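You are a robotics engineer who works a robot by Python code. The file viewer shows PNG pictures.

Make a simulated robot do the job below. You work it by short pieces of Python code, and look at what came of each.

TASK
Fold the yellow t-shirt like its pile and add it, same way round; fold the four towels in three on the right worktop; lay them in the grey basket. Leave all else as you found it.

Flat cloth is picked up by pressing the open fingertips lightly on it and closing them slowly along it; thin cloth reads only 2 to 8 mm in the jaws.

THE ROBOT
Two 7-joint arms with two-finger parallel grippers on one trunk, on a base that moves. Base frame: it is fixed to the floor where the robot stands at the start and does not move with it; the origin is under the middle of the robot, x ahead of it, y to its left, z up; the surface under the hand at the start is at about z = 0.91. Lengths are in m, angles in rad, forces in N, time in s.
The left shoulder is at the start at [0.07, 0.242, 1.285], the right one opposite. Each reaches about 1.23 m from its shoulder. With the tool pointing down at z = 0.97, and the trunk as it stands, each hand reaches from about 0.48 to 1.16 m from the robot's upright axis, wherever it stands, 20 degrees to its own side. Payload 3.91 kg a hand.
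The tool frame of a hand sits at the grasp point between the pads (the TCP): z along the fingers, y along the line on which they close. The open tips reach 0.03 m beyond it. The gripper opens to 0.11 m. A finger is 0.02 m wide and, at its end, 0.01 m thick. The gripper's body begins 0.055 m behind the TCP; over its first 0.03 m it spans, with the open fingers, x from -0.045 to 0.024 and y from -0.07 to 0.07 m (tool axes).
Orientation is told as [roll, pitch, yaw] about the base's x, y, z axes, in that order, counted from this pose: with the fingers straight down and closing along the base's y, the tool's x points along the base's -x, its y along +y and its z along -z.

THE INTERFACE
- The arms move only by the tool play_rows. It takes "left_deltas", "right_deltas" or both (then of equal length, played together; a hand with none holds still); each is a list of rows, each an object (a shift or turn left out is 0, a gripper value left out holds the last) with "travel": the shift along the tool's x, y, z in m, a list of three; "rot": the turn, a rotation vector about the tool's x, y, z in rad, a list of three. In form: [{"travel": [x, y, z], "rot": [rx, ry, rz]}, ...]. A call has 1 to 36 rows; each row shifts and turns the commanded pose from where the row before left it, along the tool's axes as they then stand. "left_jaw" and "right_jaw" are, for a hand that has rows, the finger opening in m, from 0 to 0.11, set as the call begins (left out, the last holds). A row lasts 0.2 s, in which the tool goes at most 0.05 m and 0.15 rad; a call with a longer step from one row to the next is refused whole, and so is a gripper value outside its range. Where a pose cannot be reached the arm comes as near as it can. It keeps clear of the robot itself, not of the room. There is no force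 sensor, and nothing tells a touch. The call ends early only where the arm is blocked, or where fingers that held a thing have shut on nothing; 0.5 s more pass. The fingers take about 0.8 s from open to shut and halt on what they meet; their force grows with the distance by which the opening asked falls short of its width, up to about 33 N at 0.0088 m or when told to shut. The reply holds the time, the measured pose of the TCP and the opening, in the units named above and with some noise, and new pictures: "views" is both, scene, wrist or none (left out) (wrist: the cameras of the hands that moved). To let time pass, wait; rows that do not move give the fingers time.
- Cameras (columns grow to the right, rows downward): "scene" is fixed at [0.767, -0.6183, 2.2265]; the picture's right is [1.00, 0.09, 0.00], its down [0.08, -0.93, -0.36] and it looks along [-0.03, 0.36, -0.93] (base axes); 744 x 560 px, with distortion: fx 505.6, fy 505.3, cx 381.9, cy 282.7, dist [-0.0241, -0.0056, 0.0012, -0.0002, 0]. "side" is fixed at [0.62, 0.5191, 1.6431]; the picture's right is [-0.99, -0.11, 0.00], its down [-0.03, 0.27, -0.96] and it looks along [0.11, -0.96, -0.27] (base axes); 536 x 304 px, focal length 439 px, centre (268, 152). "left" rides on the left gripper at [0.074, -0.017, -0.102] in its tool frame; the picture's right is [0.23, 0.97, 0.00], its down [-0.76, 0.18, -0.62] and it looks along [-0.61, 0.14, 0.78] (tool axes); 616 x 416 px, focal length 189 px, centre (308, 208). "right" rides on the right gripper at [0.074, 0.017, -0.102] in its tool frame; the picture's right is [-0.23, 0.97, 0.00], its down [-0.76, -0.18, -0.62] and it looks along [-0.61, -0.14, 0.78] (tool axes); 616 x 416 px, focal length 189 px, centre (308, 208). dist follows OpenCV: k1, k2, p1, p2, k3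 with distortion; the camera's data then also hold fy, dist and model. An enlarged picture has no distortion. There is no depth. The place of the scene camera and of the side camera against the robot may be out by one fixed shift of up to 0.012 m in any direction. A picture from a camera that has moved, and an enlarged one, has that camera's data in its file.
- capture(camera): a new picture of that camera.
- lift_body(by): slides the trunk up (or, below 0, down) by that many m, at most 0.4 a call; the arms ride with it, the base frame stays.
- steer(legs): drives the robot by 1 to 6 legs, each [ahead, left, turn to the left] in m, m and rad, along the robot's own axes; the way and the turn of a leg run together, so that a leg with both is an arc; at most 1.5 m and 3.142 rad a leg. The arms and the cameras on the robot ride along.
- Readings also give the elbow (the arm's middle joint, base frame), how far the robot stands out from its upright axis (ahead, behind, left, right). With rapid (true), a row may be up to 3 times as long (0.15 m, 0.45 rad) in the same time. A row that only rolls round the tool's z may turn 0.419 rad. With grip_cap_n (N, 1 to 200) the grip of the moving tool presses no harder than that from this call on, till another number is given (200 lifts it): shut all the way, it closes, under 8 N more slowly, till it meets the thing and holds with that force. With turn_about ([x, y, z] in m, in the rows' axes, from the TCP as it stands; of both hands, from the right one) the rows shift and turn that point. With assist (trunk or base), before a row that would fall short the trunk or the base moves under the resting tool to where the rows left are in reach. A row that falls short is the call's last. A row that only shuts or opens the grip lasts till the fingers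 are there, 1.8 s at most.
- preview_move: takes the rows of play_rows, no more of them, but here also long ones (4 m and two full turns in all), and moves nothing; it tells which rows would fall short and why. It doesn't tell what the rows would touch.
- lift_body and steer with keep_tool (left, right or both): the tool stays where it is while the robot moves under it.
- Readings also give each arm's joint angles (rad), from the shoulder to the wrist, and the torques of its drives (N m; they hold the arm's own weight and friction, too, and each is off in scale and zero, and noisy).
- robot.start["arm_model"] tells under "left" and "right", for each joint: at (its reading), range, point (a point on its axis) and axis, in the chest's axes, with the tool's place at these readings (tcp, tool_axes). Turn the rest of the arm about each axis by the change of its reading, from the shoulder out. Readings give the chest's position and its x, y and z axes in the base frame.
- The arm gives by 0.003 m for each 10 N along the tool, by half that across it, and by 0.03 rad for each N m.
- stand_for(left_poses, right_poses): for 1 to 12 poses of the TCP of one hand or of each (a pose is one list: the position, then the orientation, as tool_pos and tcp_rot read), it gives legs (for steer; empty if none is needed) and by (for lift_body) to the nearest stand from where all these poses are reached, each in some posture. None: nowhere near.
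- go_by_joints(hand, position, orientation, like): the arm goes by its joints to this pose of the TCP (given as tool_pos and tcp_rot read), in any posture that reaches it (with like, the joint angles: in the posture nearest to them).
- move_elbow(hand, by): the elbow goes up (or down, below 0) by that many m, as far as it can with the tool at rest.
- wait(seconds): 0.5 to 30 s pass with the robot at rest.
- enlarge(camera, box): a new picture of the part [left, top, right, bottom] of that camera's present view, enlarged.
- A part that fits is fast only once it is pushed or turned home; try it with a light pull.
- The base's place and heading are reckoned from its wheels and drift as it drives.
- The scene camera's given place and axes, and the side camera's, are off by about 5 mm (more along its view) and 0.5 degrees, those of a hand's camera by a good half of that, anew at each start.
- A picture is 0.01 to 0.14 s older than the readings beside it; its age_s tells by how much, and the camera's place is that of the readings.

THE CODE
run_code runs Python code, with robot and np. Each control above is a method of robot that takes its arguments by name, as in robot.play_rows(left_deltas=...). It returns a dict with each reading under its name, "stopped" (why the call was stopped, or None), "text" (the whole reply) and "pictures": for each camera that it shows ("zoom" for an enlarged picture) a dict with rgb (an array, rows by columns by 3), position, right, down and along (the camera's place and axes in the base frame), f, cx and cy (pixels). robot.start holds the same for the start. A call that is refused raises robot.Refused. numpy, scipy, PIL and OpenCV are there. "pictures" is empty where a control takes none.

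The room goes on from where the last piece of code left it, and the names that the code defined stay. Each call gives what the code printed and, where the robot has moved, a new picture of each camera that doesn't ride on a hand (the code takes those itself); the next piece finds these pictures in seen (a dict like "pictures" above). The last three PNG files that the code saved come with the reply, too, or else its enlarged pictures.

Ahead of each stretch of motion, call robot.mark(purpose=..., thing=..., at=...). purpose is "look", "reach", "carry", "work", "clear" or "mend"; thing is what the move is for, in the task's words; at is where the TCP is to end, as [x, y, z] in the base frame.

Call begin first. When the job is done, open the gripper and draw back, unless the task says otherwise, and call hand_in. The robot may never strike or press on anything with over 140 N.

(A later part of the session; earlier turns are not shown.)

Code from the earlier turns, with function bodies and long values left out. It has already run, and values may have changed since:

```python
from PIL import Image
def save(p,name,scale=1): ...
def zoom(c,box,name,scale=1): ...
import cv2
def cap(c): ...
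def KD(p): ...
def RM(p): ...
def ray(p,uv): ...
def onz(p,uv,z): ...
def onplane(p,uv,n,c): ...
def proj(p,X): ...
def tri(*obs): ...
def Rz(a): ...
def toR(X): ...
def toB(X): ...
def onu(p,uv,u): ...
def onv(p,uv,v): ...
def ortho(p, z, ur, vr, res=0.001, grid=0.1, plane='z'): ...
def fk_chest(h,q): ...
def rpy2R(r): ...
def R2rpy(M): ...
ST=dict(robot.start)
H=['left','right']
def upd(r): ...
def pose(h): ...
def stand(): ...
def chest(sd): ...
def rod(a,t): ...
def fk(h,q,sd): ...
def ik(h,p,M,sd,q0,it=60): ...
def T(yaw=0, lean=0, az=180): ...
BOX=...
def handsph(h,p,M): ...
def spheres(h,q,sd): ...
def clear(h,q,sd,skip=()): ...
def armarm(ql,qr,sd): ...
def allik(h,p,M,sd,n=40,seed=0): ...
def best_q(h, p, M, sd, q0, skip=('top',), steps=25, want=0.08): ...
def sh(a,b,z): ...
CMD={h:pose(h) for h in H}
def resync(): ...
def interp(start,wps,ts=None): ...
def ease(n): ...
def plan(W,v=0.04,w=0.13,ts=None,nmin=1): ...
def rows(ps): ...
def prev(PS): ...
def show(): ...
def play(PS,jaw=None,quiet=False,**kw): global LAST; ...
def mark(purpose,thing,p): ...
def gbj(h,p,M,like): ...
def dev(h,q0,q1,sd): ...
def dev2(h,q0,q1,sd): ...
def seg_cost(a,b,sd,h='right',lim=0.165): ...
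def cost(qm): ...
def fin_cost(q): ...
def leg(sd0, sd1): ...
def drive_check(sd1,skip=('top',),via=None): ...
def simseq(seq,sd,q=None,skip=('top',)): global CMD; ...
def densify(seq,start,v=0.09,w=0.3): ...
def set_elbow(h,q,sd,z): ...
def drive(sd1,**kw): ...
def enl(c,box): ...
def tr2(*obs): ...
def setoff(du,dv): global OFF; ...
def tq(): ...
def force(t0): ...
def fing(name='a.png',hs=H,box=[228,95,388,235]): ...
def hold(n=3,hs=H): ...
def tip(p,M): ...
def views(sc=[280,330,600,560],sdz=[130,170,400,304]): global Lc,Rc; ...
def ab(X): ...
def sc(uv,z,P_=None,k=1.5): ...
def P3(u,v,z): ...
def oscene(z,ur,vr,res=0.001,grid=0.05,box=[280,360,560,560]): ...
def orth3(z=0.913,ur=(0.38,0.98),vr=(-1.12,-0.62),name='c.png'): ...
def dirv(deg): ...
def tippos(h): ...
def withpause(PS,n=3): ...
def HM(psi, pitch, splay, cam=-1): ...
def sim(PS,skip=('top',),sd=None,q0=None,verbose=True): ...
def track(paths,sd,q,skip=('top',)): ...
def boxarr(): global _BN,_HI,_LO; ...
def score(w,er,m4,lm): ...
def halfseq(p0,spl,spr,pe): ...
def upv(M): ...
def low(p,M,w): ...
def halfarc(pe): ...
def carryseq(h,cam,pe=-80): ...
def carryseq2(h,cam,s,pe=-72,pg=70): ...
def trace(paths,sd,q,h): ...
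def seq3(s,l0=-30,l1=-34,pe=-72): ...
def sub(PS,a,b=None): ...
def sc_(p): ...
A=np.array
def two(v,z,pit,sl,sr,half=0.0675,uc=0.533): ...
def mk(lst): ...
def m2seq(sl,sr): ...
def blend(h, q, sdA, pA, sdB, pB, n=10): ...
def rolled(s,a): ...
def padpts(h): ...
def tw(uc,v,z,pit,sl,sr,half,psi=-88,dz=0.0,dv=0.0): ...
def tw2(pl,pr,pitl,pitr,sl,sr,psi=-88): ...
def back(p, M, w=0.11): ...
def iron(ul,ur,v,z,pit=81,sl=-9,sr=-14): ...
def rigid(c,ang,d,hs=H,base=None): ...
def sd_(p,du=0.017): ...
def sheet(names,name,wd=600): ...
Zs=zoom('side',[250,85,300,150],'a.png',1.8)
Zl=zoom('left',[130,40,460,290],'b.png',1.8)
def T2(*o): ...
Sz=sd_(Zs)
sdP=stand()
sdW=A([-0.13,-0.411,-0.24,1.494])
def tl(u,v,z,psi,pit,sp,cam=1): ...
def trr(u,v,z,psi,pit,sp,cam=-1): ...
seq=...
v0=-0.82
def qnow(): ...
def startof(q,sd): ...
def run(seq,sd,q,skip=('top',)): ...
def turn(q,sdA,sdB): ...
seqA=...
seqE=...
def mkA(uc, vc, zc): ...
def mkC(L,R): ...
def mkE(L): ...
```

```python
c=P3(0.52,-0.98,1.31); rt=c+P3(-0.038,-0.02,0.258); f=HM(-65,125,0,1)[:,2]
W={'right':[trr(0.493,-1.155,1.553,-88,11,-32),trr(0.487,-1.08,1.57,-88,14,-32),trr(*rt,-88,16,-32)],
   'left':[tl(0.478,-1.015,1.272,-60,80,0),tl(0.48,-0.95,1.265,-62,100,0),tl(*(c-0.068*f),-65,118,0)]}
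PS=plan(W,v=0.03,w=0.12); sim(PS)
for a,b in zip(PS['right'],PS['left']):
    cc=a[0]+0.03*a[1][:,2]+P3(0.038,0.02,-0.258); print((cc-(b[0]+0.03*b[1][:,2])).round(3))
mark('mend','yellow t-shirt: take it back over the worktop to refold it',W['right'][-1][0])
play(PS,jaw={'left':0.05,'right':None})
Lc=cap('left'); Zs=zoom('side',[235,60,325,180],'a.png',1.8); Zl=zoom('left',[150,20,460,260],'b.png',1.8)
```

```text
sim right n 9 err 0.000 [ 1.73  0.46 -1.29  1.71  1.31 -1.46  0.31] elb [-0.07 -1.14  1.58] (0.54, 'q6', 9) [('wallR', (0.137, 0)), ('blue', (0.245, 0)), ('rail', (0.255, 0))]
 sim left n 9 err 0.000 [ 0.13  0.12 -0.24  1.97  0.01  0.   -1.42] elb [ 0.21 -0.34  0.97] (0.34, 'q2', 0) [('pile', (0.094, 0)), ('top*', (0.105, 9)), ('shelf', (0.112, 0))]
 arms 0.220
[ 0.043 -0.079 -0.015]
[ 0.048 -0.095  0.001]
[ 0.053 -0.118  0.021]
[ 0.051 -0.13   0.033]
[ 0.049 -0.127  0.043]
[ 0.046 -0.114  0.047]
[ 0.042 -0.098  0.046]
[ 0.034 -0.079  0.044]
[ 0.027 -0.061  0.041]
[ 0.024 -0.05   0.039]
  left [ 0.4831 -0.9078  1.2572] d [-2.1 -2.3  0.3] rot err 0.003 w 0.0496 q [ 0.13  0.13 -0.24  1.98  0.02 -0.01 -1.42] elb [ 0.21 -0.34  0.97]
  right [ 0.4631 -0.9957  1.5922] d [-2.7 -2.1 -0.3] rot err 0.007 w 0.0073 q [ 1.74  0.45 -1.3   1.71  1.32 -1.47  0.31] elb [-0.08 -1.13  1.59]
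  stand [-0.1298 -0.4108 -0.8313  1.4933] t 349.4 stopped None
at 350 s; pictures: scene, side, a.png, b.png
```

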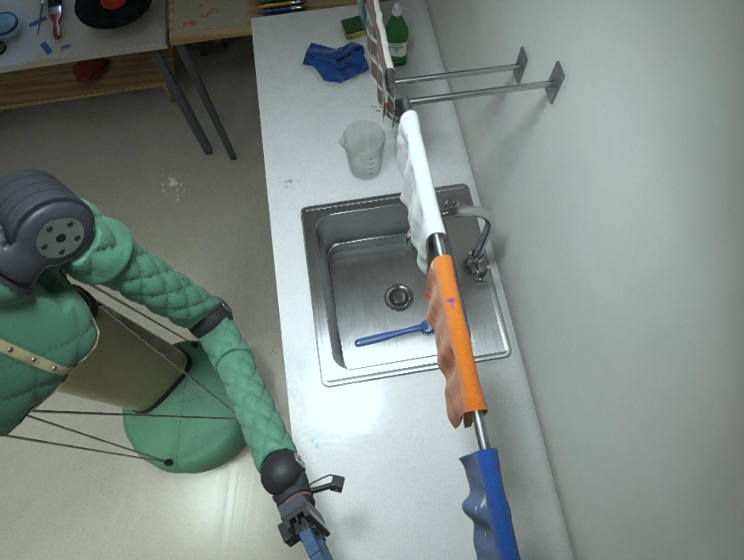

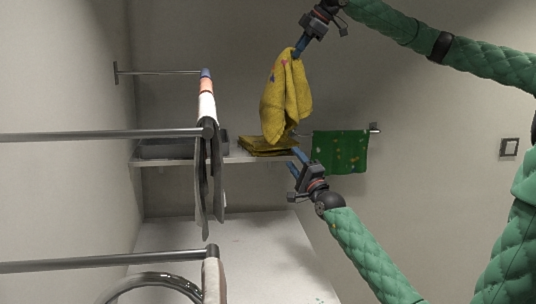

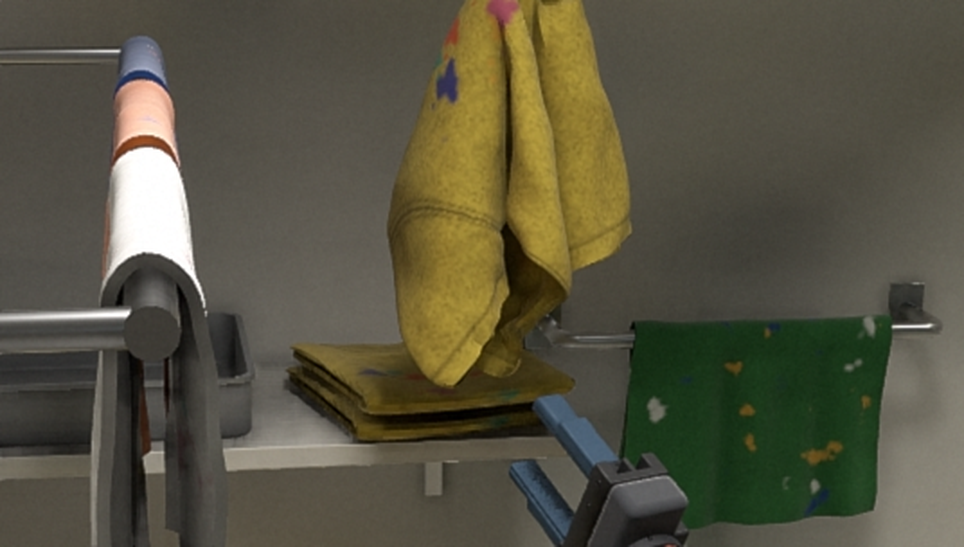

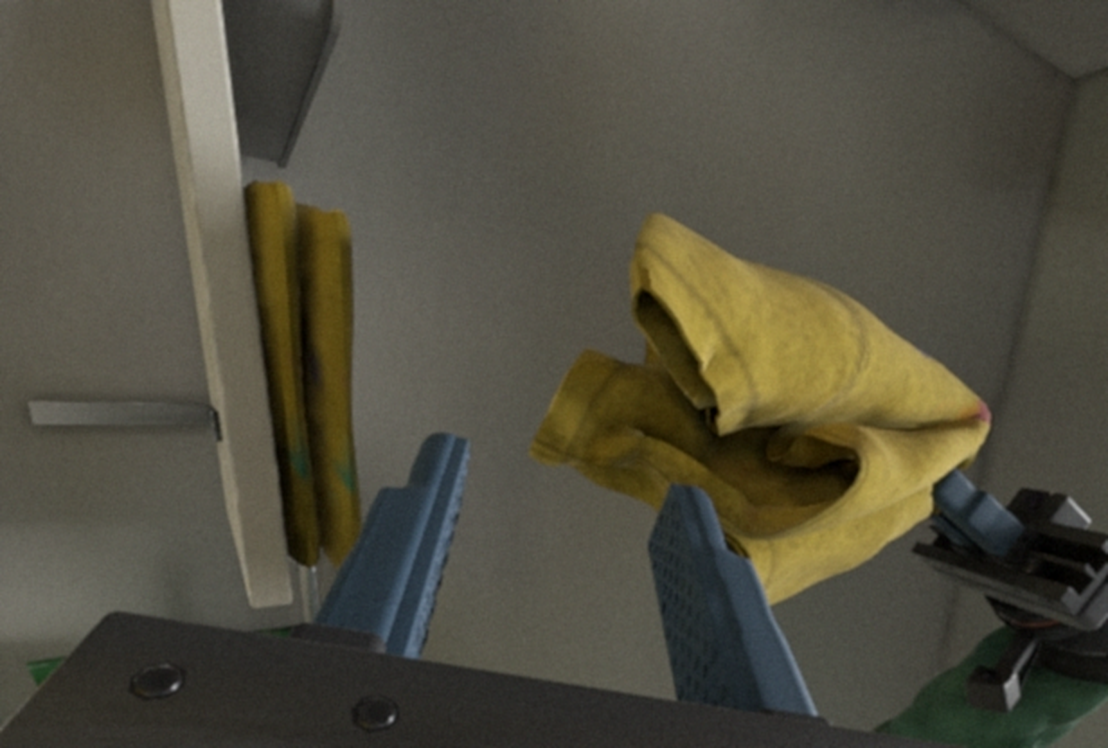

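```python
Zs=zoom('side',[262,105,312,155],'a.png',1.8); Zl=zoom('left',[285,110,405,210],'b.png',1.8); Sz=sd_(Zs)
Zr=zoom('right',[180,0,420,200],'c.png',1.5)
```

```text
at 350 s; pictures: a.png, b.png, c.png
```

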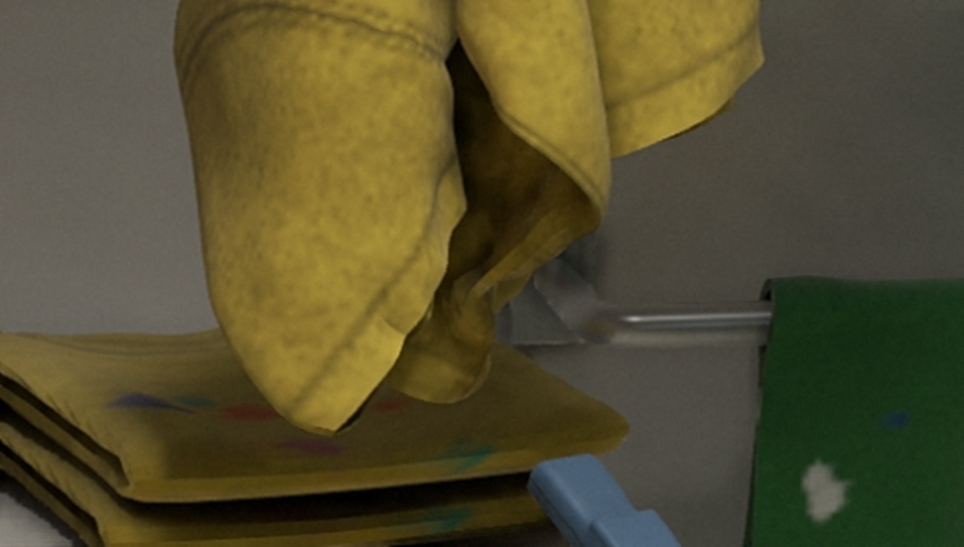

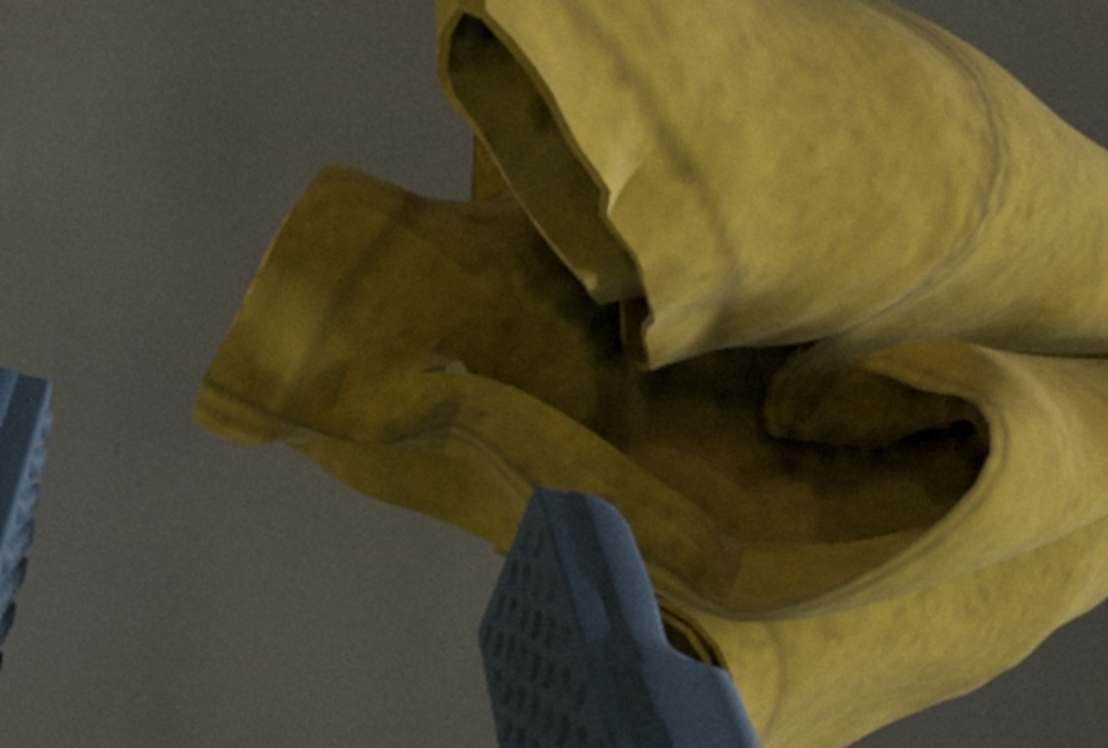

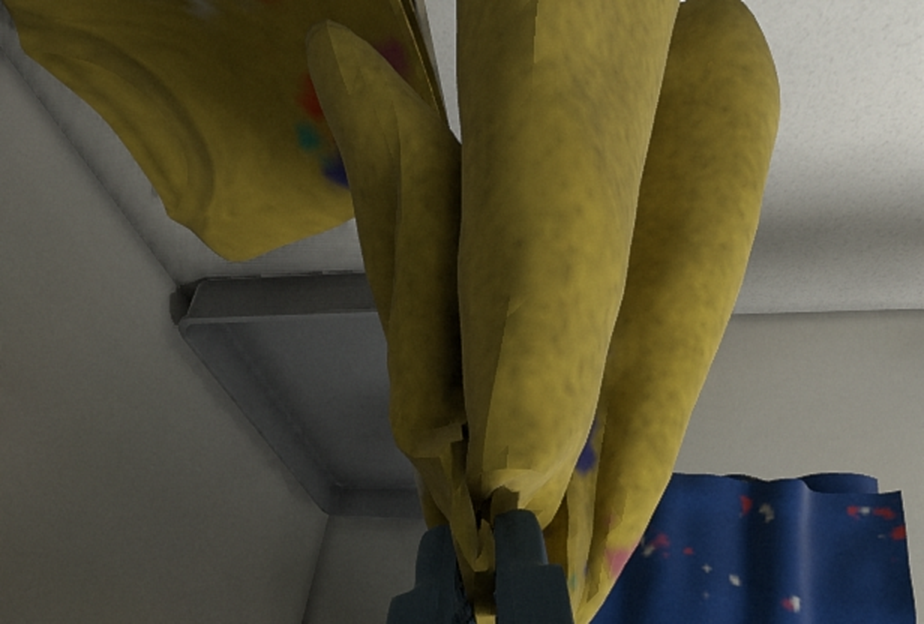

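```python
def epi(pa,uva,pb,im,scale,col=(255,0,0),rng=(0.05,2.0)):
    o,d=ray(pa,uva); d=d/np.linalg.norm(d)
    X=o+np.linspace(*rng,600)[:,None]*d; ok=((X-pb['position'])@np.array(pb['along']))>0.02
    uv=proj(pb,X[ok])*scale; uv=uv[(np.abs(uv)<4000).all(1)]
    cv2.polylines(im,[uv.astype('i4')],False,col,1)
im=np.array(Image.fromarray(Sz['rgb']).resize((964,547),Image.LANCZOS))
ptsL={'corner':(195,415),'hemend':(330,167),'seam1':(455,432),'seam2':(740,618),'sleeve':(440,60),'slv2':(645,368)}
for (k,uv),col in zip(ptsL.items(),[(255,0,0),(0,255,0),(0,0,255),(255,0,255),(0,255,255),(255,255,255)]):
    epi(Zl,A(uv)/1.8,Sz,im,1.8,col,(0.1,0.35))
Image.fromarray(im).save('a.png')
print(T2((Sz,(450/1.8,404/1.8)),(Zl,(195/1.8,415/1.8))))
print(T2((Sz,(385/1.8,385/1.8)),(Zl,(330/1.8,167/1.8))))
print(T2((Sz,(470/1.8,295/1.8)),(Zl,(455/1.8,432/1.8))))
print(T2((Sz,(603/1.8,215/1.8)),(Zl,(720/1.8,615/1.8))))
print(T2((Sz,(335/1.8,435/1.8)),(Zl,(440/1.8,60/1.8))))
print(T2((Sz,(467/1.8,207/1.8)),(Zl,(645/1.8,368/1.8))))
print(tippos('left'))
```

```text
(array([ 0.503, -1.002,  1.296]), array([0.0049, 0.0049]))
(array([ 0.532, -0.98 ,  1.307]), array([0.0012, 0.0012]))
(array([ 0.501, -0.984,  1.332]), array([0.0049, 0.0049]))
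(array([ 0.472, -0.952,  1.361]), array([0.002, 0.002]))
(array([ 0.547, -0.951,  1.302]), array([0.0037, 0.0037]))
(array([ 0.508, -0.972,  1.361]), array([0.0016, 0.0016]))
[ 0.4965 -0.9295  1.271 ]
at 350 s; pictures: a.png
```

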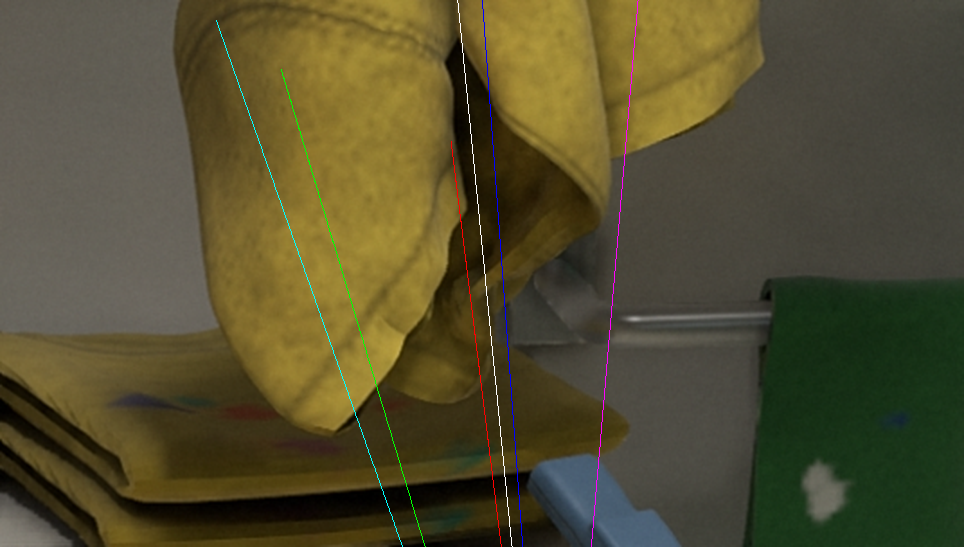

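```python
W={'left':[tl(0.497,-0.965,1.268,-63,138,0),tl(0.502,-0.989,1.282,-62,155,0)]}
PS=plan(W,v=0.03,w=0.13); sim(PS)
mark('mend','yellow t-shirt: take its loose hem corner',W['left'][-1][0])
play(PS)
def mpad(h,P,im,scale):
    for k,X in padpts(h).items():
        uv=proj(P,toB(X))[0]*scale; cv2.circle(im,tuple(int(x) for x in uv),3,(255,0,0),-1)
def big(P,scale): return np.array(Image.fromarray(P['rgb']).resize((int(P['rgb'].shape[1]*scale),int(P['rgb'].shape[0]*scale)),Image.LANCZOS))
Zs=enl('side',[262,105,312,155]); Sz=sd_(Zs); im=big(Sz,1.8); mpad('left',Sz,im,1.8); Image.fromarray(im).save('a.png')
Zl=zoom('left',[230,70,410,220],'b.png',1.8)
```

```text
sim left n 7 err 0.000 [ 0.32 -0.07 -0.2   1.51 -0.03  0.88 -1.52] elb [ 0.21 -0.48  0.99] (0.33, 'q2', 7) [('shelf', (0.083, 7)), ('top*', (0.083, 7)), ('pile', (0.084, 7))]
 arms 0.339
  left [ 0.4948 -0.9799  1.2542] d [-1.2 -2.1 -0.6] rot err 0.003 w 0.0496 q [ 0.32 -0.06 -0.2   1.52 -0.02  0.87 -1.52] elb [ 0.2  -0.48  0.99]
  right [ 0.4626 -0.9974  1.5921] d [-3.3 -3.8 -0.4] rot err 0.007 w 0.0073 q [ 1.74  0.46 -1.3   1.71  1.32 -1.47  0.31] elb [-0.08 -1.13  1.59]
  stand [-0.1298 -0.4108 -0.8313  1.4939] t 352.9 stopped None
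at 353 s; pictures: scene, side, a.png, b.png
```

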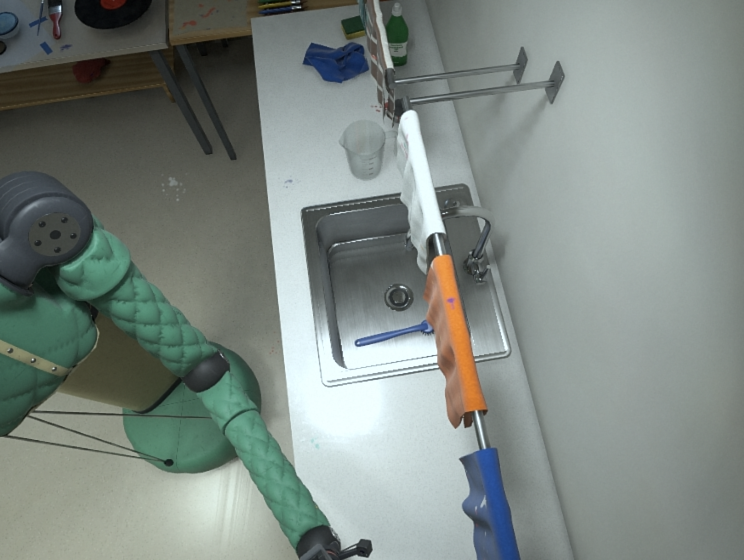

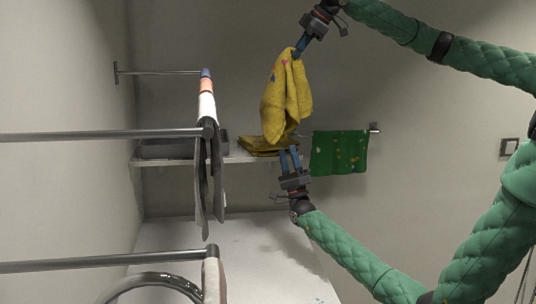

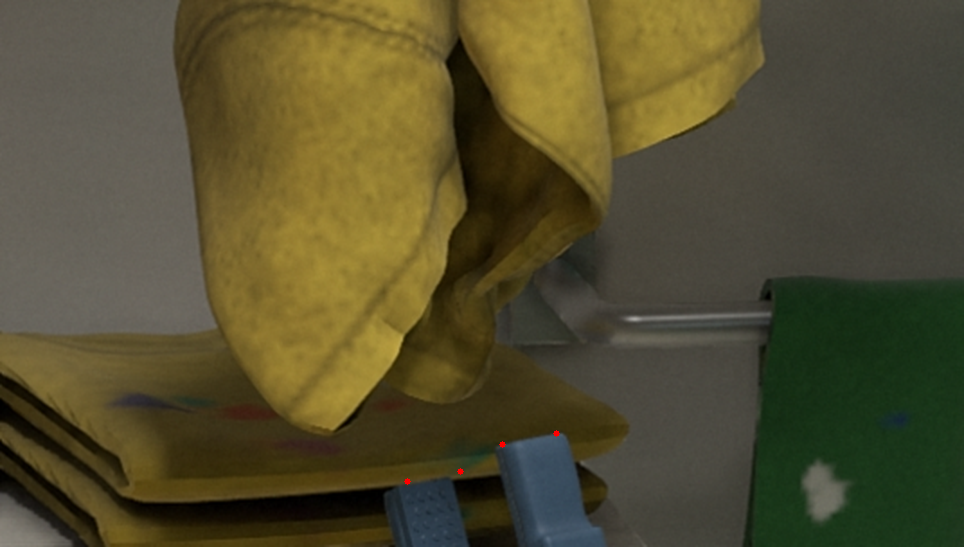

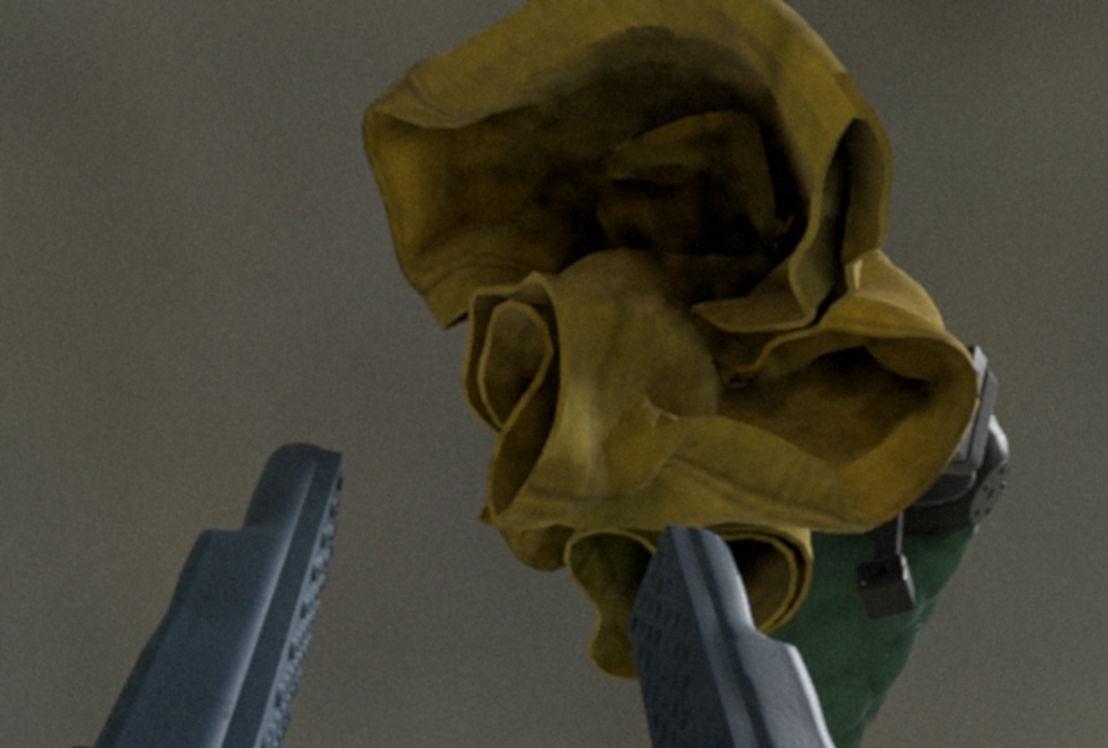

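```python
im=big(Sz,1.8)
ptsL={'corner':(484,517),'h1':(552,400),'h2':(545,280),'h3':(470,298),'h4':(465,390),'h5':(495,432),'seam':(680,520)}
cols=[(255,0,0),(0,255,0),(0,0,255),(255,0,255),(0,255,255),(255,255,255),(255,255,0)]
for (k,uv),col in zip(ptsL.items(),cols): epi(Zl,A(uv)/1.8,Sz,im,1.8,col,(0.1,0.25))
Image.fromarray(im).save('a.png')
im=big(Lc,5)
for (k,uv),col in zip(ptsL.items(),cols): epi(Zl,A(uv)/1.8,Lc,im,5,col,(0.1,0.25))
Image.fromarray(im[500:1100,1300:2200]).save('b.png')
Zl2=zoom('left',[285,110,365,210],'c.png',1.8)
```

```text
at 354 s; pictures: a.png, b.png, c.png
```

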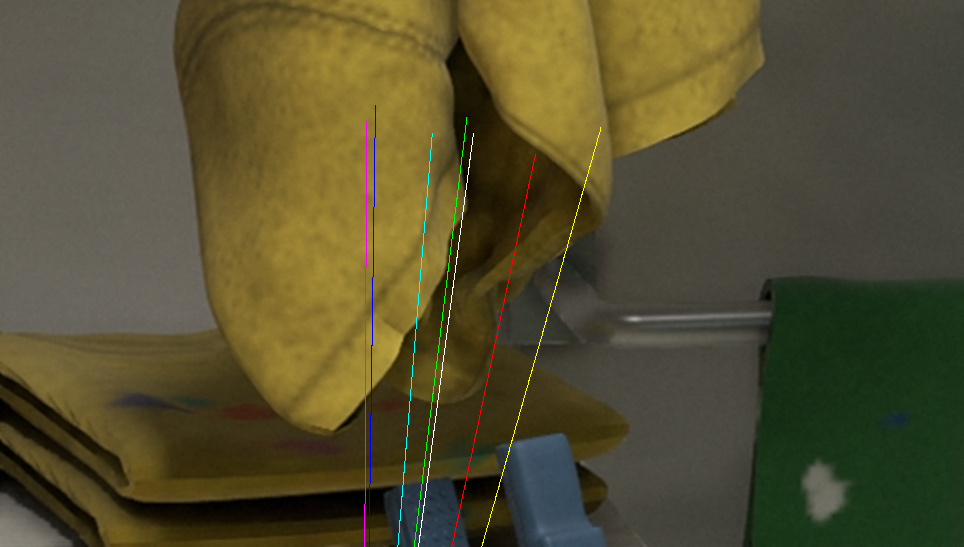

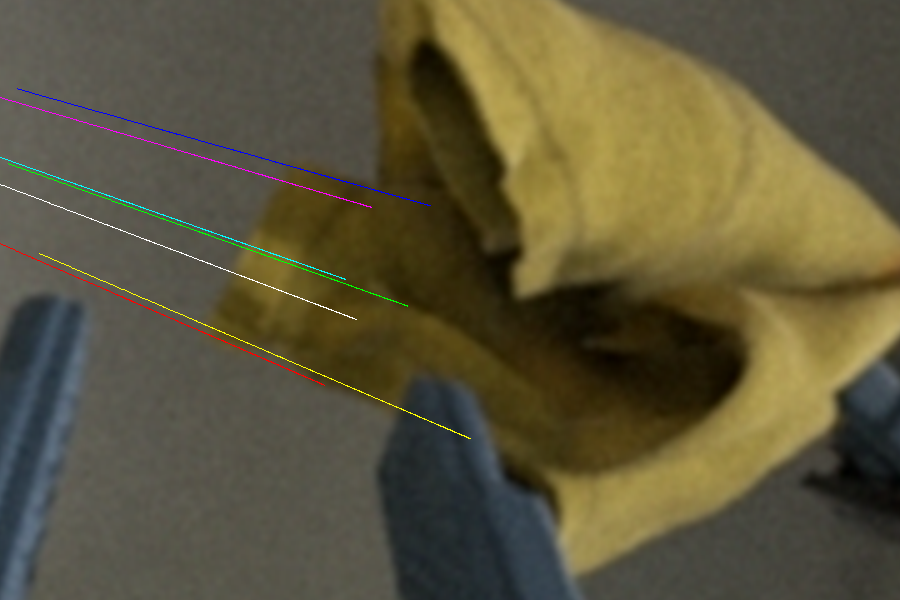

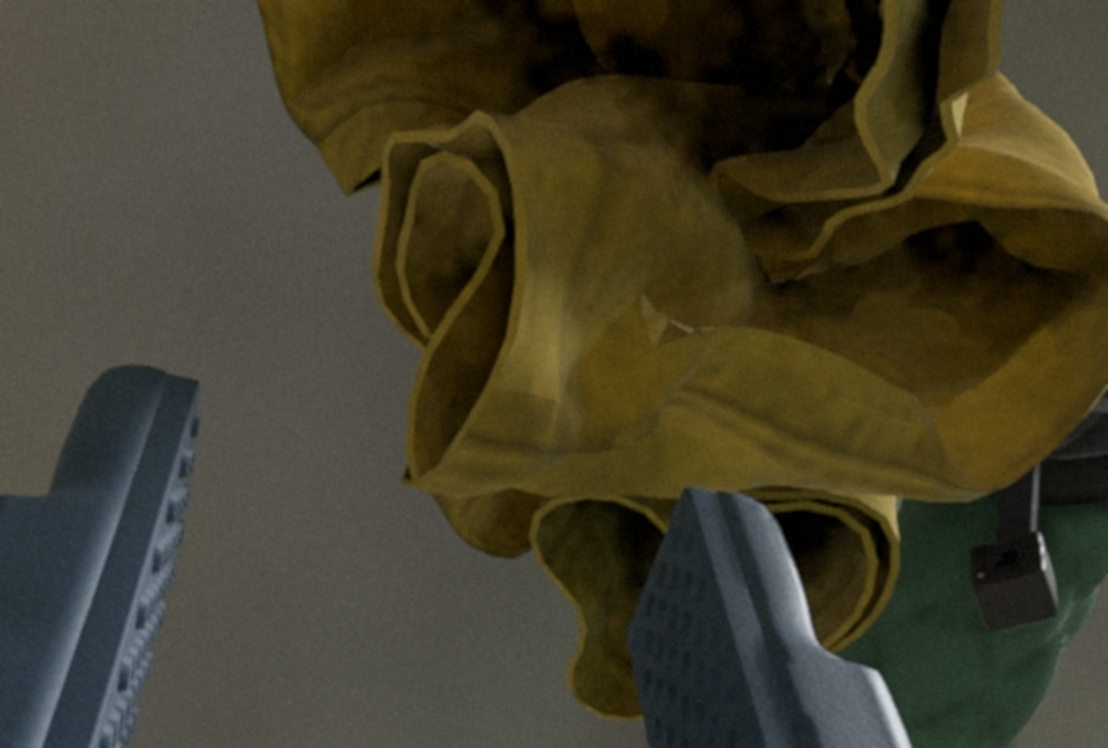

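```python
p,M=pose('left'); t=p+0.03*M[:,2]
def inhand(X,h='left'):
    p,M=pose(h); return ((A(X)-(p+0.03*M[:,2]))@M).round(3)
for nm,o in {'cornerLL':((Lc,((1300+215)/5,(500+325)/5)),(Zl,(484/1.8,517/1.8))),'cornerLS':((Sz,(483/1.8,388/1.8)),(Zl,(484/1.8,517/1.8))),
  'h1LS':((Sz,(433/1.8,400/1.8)),(Zl,(552/1.8,400/1.8))),'h1LL':((Lc,((1300+243)/5,(500+248)/5)),(Zl,(552/1.8,400/1.8))),
  'h2LL':((Lc,((1300+285)/5,(500+165)/5)),(Zl,(545/1.8,280/1.8))),'h2LS':((Sz,(372/1.8,380/1.8)),(Zl,(545/1.8,280/1.8))),
  'bulge':((Sz,(603/1.8,215/1.8)),(Zl,(850/1.8,530/1.8)))}.items():
    X,e=tr2(*o); print(nm,X.round(3),np.round(e,4),inhand(X))
print(t,M.round(2))
```

```text
cornerLL [ 0.497 -1.005  1.305] [0.0014 0.0014] [-0.009  0.001  0.026]
cornerLS [ 0.498 -1.002  1.3  ] [0.0004 0.0004] [-0.007  0.     0.02 ]
h1LS [ 0.516 -0.985  1.301] [0.0001 0.0001] [0.017 0.007 0.018]
h1LL [ 0.516 -0.986  1.302] [0.0001 0.0001] [0.016 0.007 0.02 ]
h2LL [ 0.534 -0.988  1.314] [0. 0.] [0.031 0.002 0.035]
h2LS [ 0.534 -0.985  1.307] [0.0001 0.0001] [0.032 0.002 0.028]
bulge [ 0.472 -0.948  1.361] [0.0032 0.0032] [-0.006  0.081  0.05 ]
[ 0.5007 -0.9912  1.2814] [[ 0.88 -0.42  0.2 ]
 [ 0.47  0.8  -0.38]
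 [ 0.    0.42  0.91]]
at 354 s; pictures: none, as the robot has not moved
```

```python
p,M=CMD['left']; W={'left':[(p+M@A([-0.001,0.002,0.040]),M)]}
mark('mend','yellow t-shirt: take its loose hem corner',W['left'][-1][0])
play(plan(W,v=0.02),quiet=True)
Za=enl('left',[265,110,365,210])
play(hold(1,['left']),jaw=0.0,grip_cap_n=25)
Zb=enl('left',[265,110,365,210]); Image.fromarray(np.hstack([Za['rgb'],Zb['rgb']])).resize((1848,624),Image.LANCZOS).save('a.png')
Zs=zoom('side',[262,105,312,155],'b.png',1.8)
```

```text
left [ 0.5    -0.9928  1.2921] d [-2.3 -1.2  0.2] rot err 0.005 w 0.0034 q [ 0.36 -0.07 -0.2   1.54 -0.02  0.81 -1.52] elb [ 0.21 -0.49  1.  ]
  right [ 0.4626 -0.997   1.5923] d [-3.3 -3.4 -0.2] rot err 0.007 w 0.0073 q [ 1.74  0.46 -1.3   1.71  1.32 -1.47  0.31] elb [-0.08 -1.13  1.59]
  stand [-0.1298 -0.4108 -0.8313  1.4939] t 357.4 stopped None
at 358 s; pictures: scene, side, a.png, b.png
```

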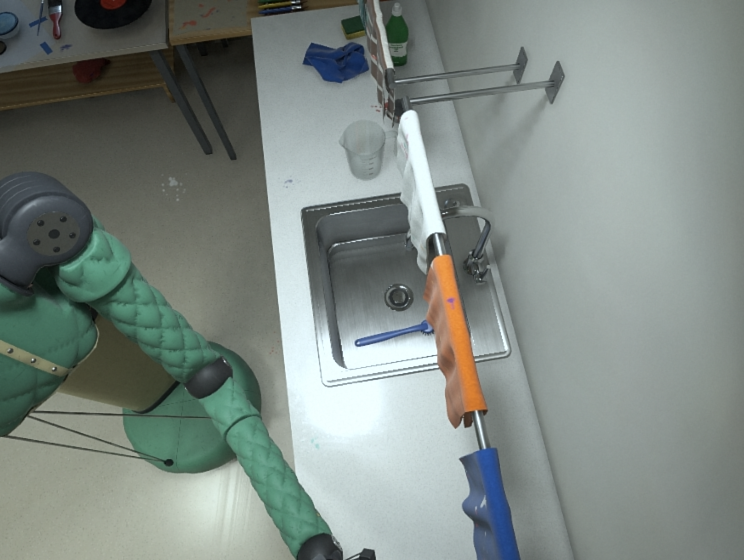

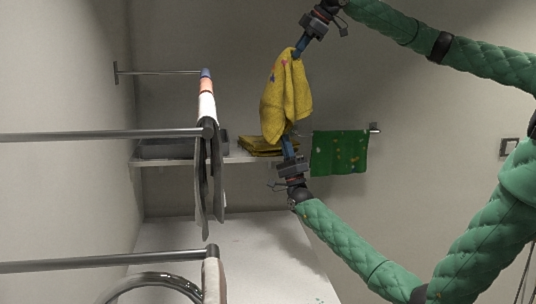

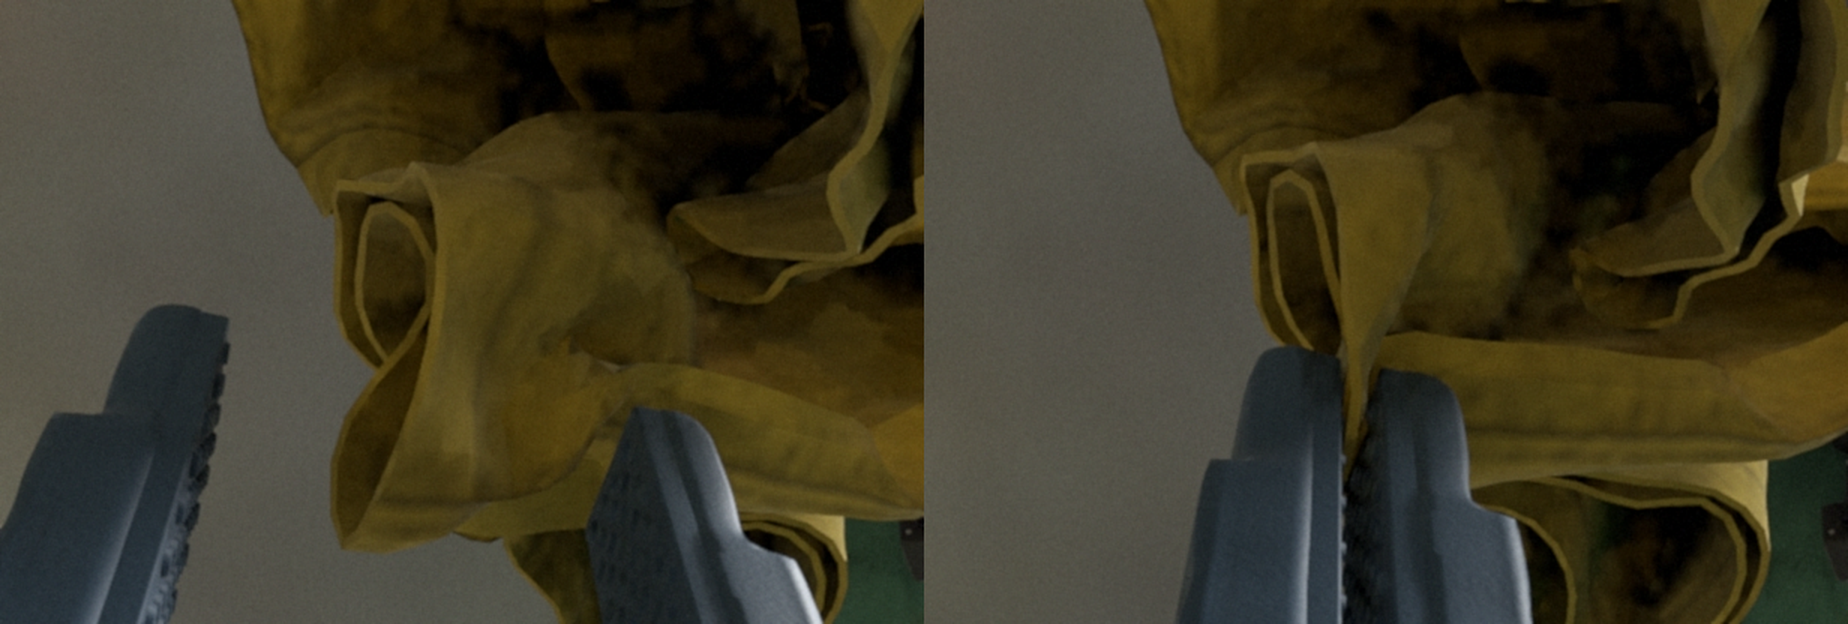

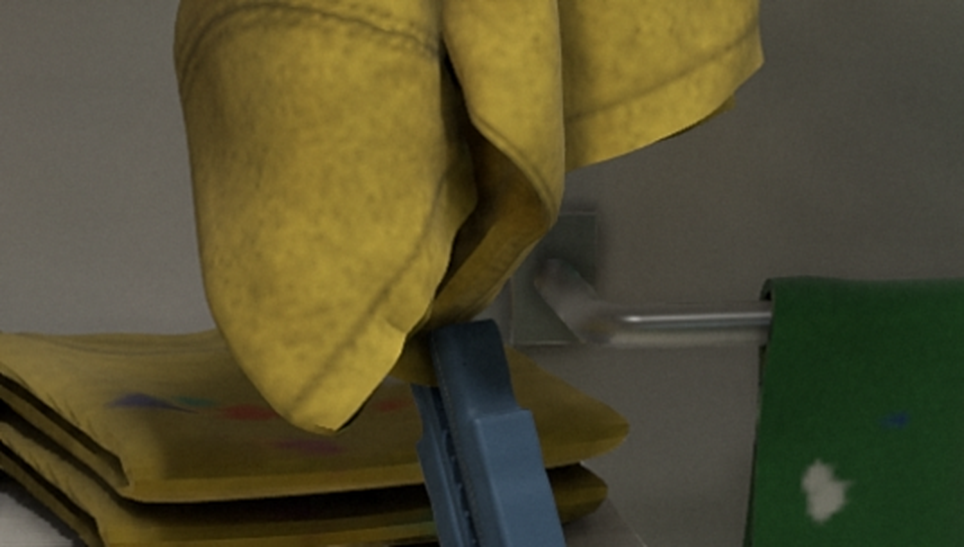

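```python
p_,M_,pts,axs=fk('left',qnow()['left'],stand()); print(axs[6]@M_[:,2])
def rollz(PM,deg): p,M=PM; return (p,M@Rz(np.radians(deg)))
for sgn in (1,-1):
  for zel in (None,1.2):
    Wl=[rollz(tl(0.51,-0.93,1.33,-58,130,0),sgn*45),rollz(tl(0.52,-0.87,1.39,-50,100,0),sgn*110),rollz(tl(0.53,-0.83,1.47,-40,72,0),sgn*180)]
    Wr=[trr(0.48,-1.0,1.55,-88,18,-32),trr(0.475,-1.0,1.50,-85,22,-32),trr(0.47,-1.0,1.44,-80,25,-32)]
    q=qnow()
    if zel: q['left']=set_elbow('left',q['left'],sdP,zel)
    r=run([('C',{'left':Wl,'right':Wr})],sdP,q); print(sgn,zel,r[:4],r[4]['left'].round(2))
```

```text
-0.9999999999931344
1 None ((-0.003, 'l white 11'), 0.0, 1.6, (0.07, 'l q7 10')) [ 2.07  0.89 -2.02  2.35  0.47 -1.43 -2.93]
1 1.2 ((-0.003, 'l white 11'), 0.0, 1.6, (0.07, 'l q7 10')) [ 2.07  0.89 -2.02  2.35  0.47 -1.43 -2.93]
-1 None ((0.081, 'l pile 0'), 0.0, 1.61, (-0.12, 'l q2 5')) [ 0.55 -0.36  0.02  2.35 -0.38 -1.57  1.35]
-1 1.2 ((0.081, 'l pile 0'), 0.0, 1.61, (-0.12, 'l q2 5')) [ 0.55 -0.36  0.02  2.35 -0.38 -1.57  1.35]
at 358 s; pictures: none, as the robot has not moved
```

```python
Wl=[rollz(tl(0.515,-0.92,1.33,-56,130,0),-45),rollz(tl(0.535,-0.84,1.39,-46,102,0),-110),tl(0.55,-0.77,1.475,-33,78,0,-1)]
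Wr=[trr(0.48,-0.995,1.55,-88,18,-32),trr(0.48,-0.98,1.49,-85,22,-32),trr(0.48,-0.96,1.41,-80,26,-32)]
PS=plan({'left':Wl,'right':Wr},v=0.04,w=0.145); sim(PS); prev(PS)
print([round(float(np.linalg.norm(a[0]+0.03*a[1][:,2]-b[0]-0.03*b[1][:,2])),3) for a,b in zip(PS['left'],PS['right'])])
```

```text
sim left n 25 err 0.000 [ 0.52 -0.37  0.08  2.42 -0.42 -1.45  1.31] elb [ 0.15 -0.64  1.07] (0.03, 'q2', 25) [('pile', (0.058, 0)), ('shelf', (0.066, 0)), ('top*', (0.099, 0))]
 sim right n 25 err 0.000 [ 1.61  0.48 -1.45  1.9   1.04 -1.33  0.32] elb [-0.08 -1.15  1.52] (0.55, 'q6', 3) [('wallR', (0.147, 25)), ('blue', (0.235, 22)), ('grail', (0.246, 25))]
 arms 0.074
 preview: every row is in reach
[0.25, 0.25, 0.248, 0.246, 0.243, 0.24, 0.237, 0.233, 0.228, 0.221, 0.213, 0.205, 0.197, 0.19, 0.184, 0.18, 0.178, 0.178, 0.179, 0.181, 0.185, 0.19, 0.196, 0.203, 0.209, 0.213]
at 358 s; pictures: scene, side
```

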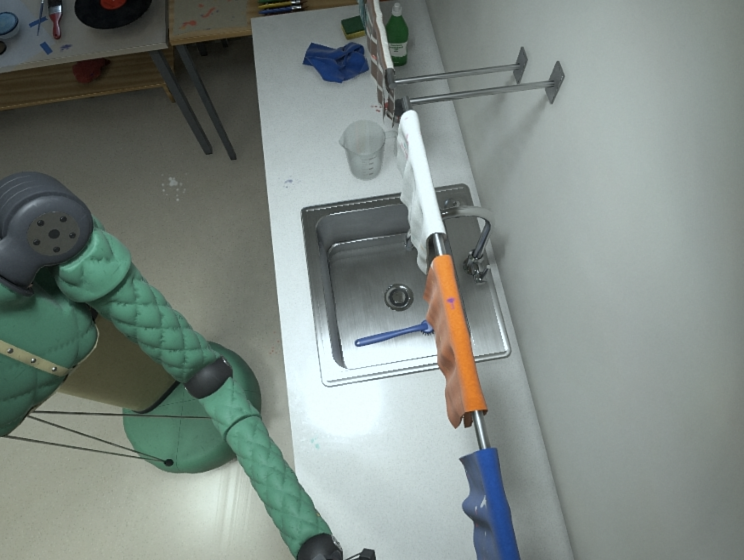

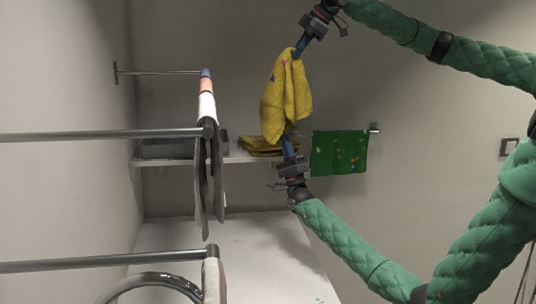

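```python
mark('mend','yellow t-shirt: hang it by its hem to open it out',Wl[-1][0])
play(PS)
Lc=cap('left');Rc=cap('right'); Image.fromarray(np.hstack([Lc['rgb'],Rc['rgb']])).resize((1848,624),Image.LANCZOS).save('a.png')
Zs=zoom('side',[200,50,380,230],'b.png',1.8)
```

```text
left [ 0.5236 -0.756   1.4811] d [-1.8 -1.9 -0.1] rot err 0.002 w 0.003 q [ 0.51 -0.15 -0.02  2.43  2.78  1.55 -1.61] elb [ 0.23 -0.57  1.05]
  right [ 0.4593 -0.9539  1.4322] d [-3.1 -2.1 -0.7] rot err 0.006 w 0.0073 q [ 1.61  0.48 -1.45  1.9   1.04 -1.33  0.33] elb [-0.09 -1.14  1.52]
  stand [-0.1298 -0.4108 -0.8313  1.4941] t 365.5 stopped None
at 367 s; pictures: scene, side, a.png, b.png
```

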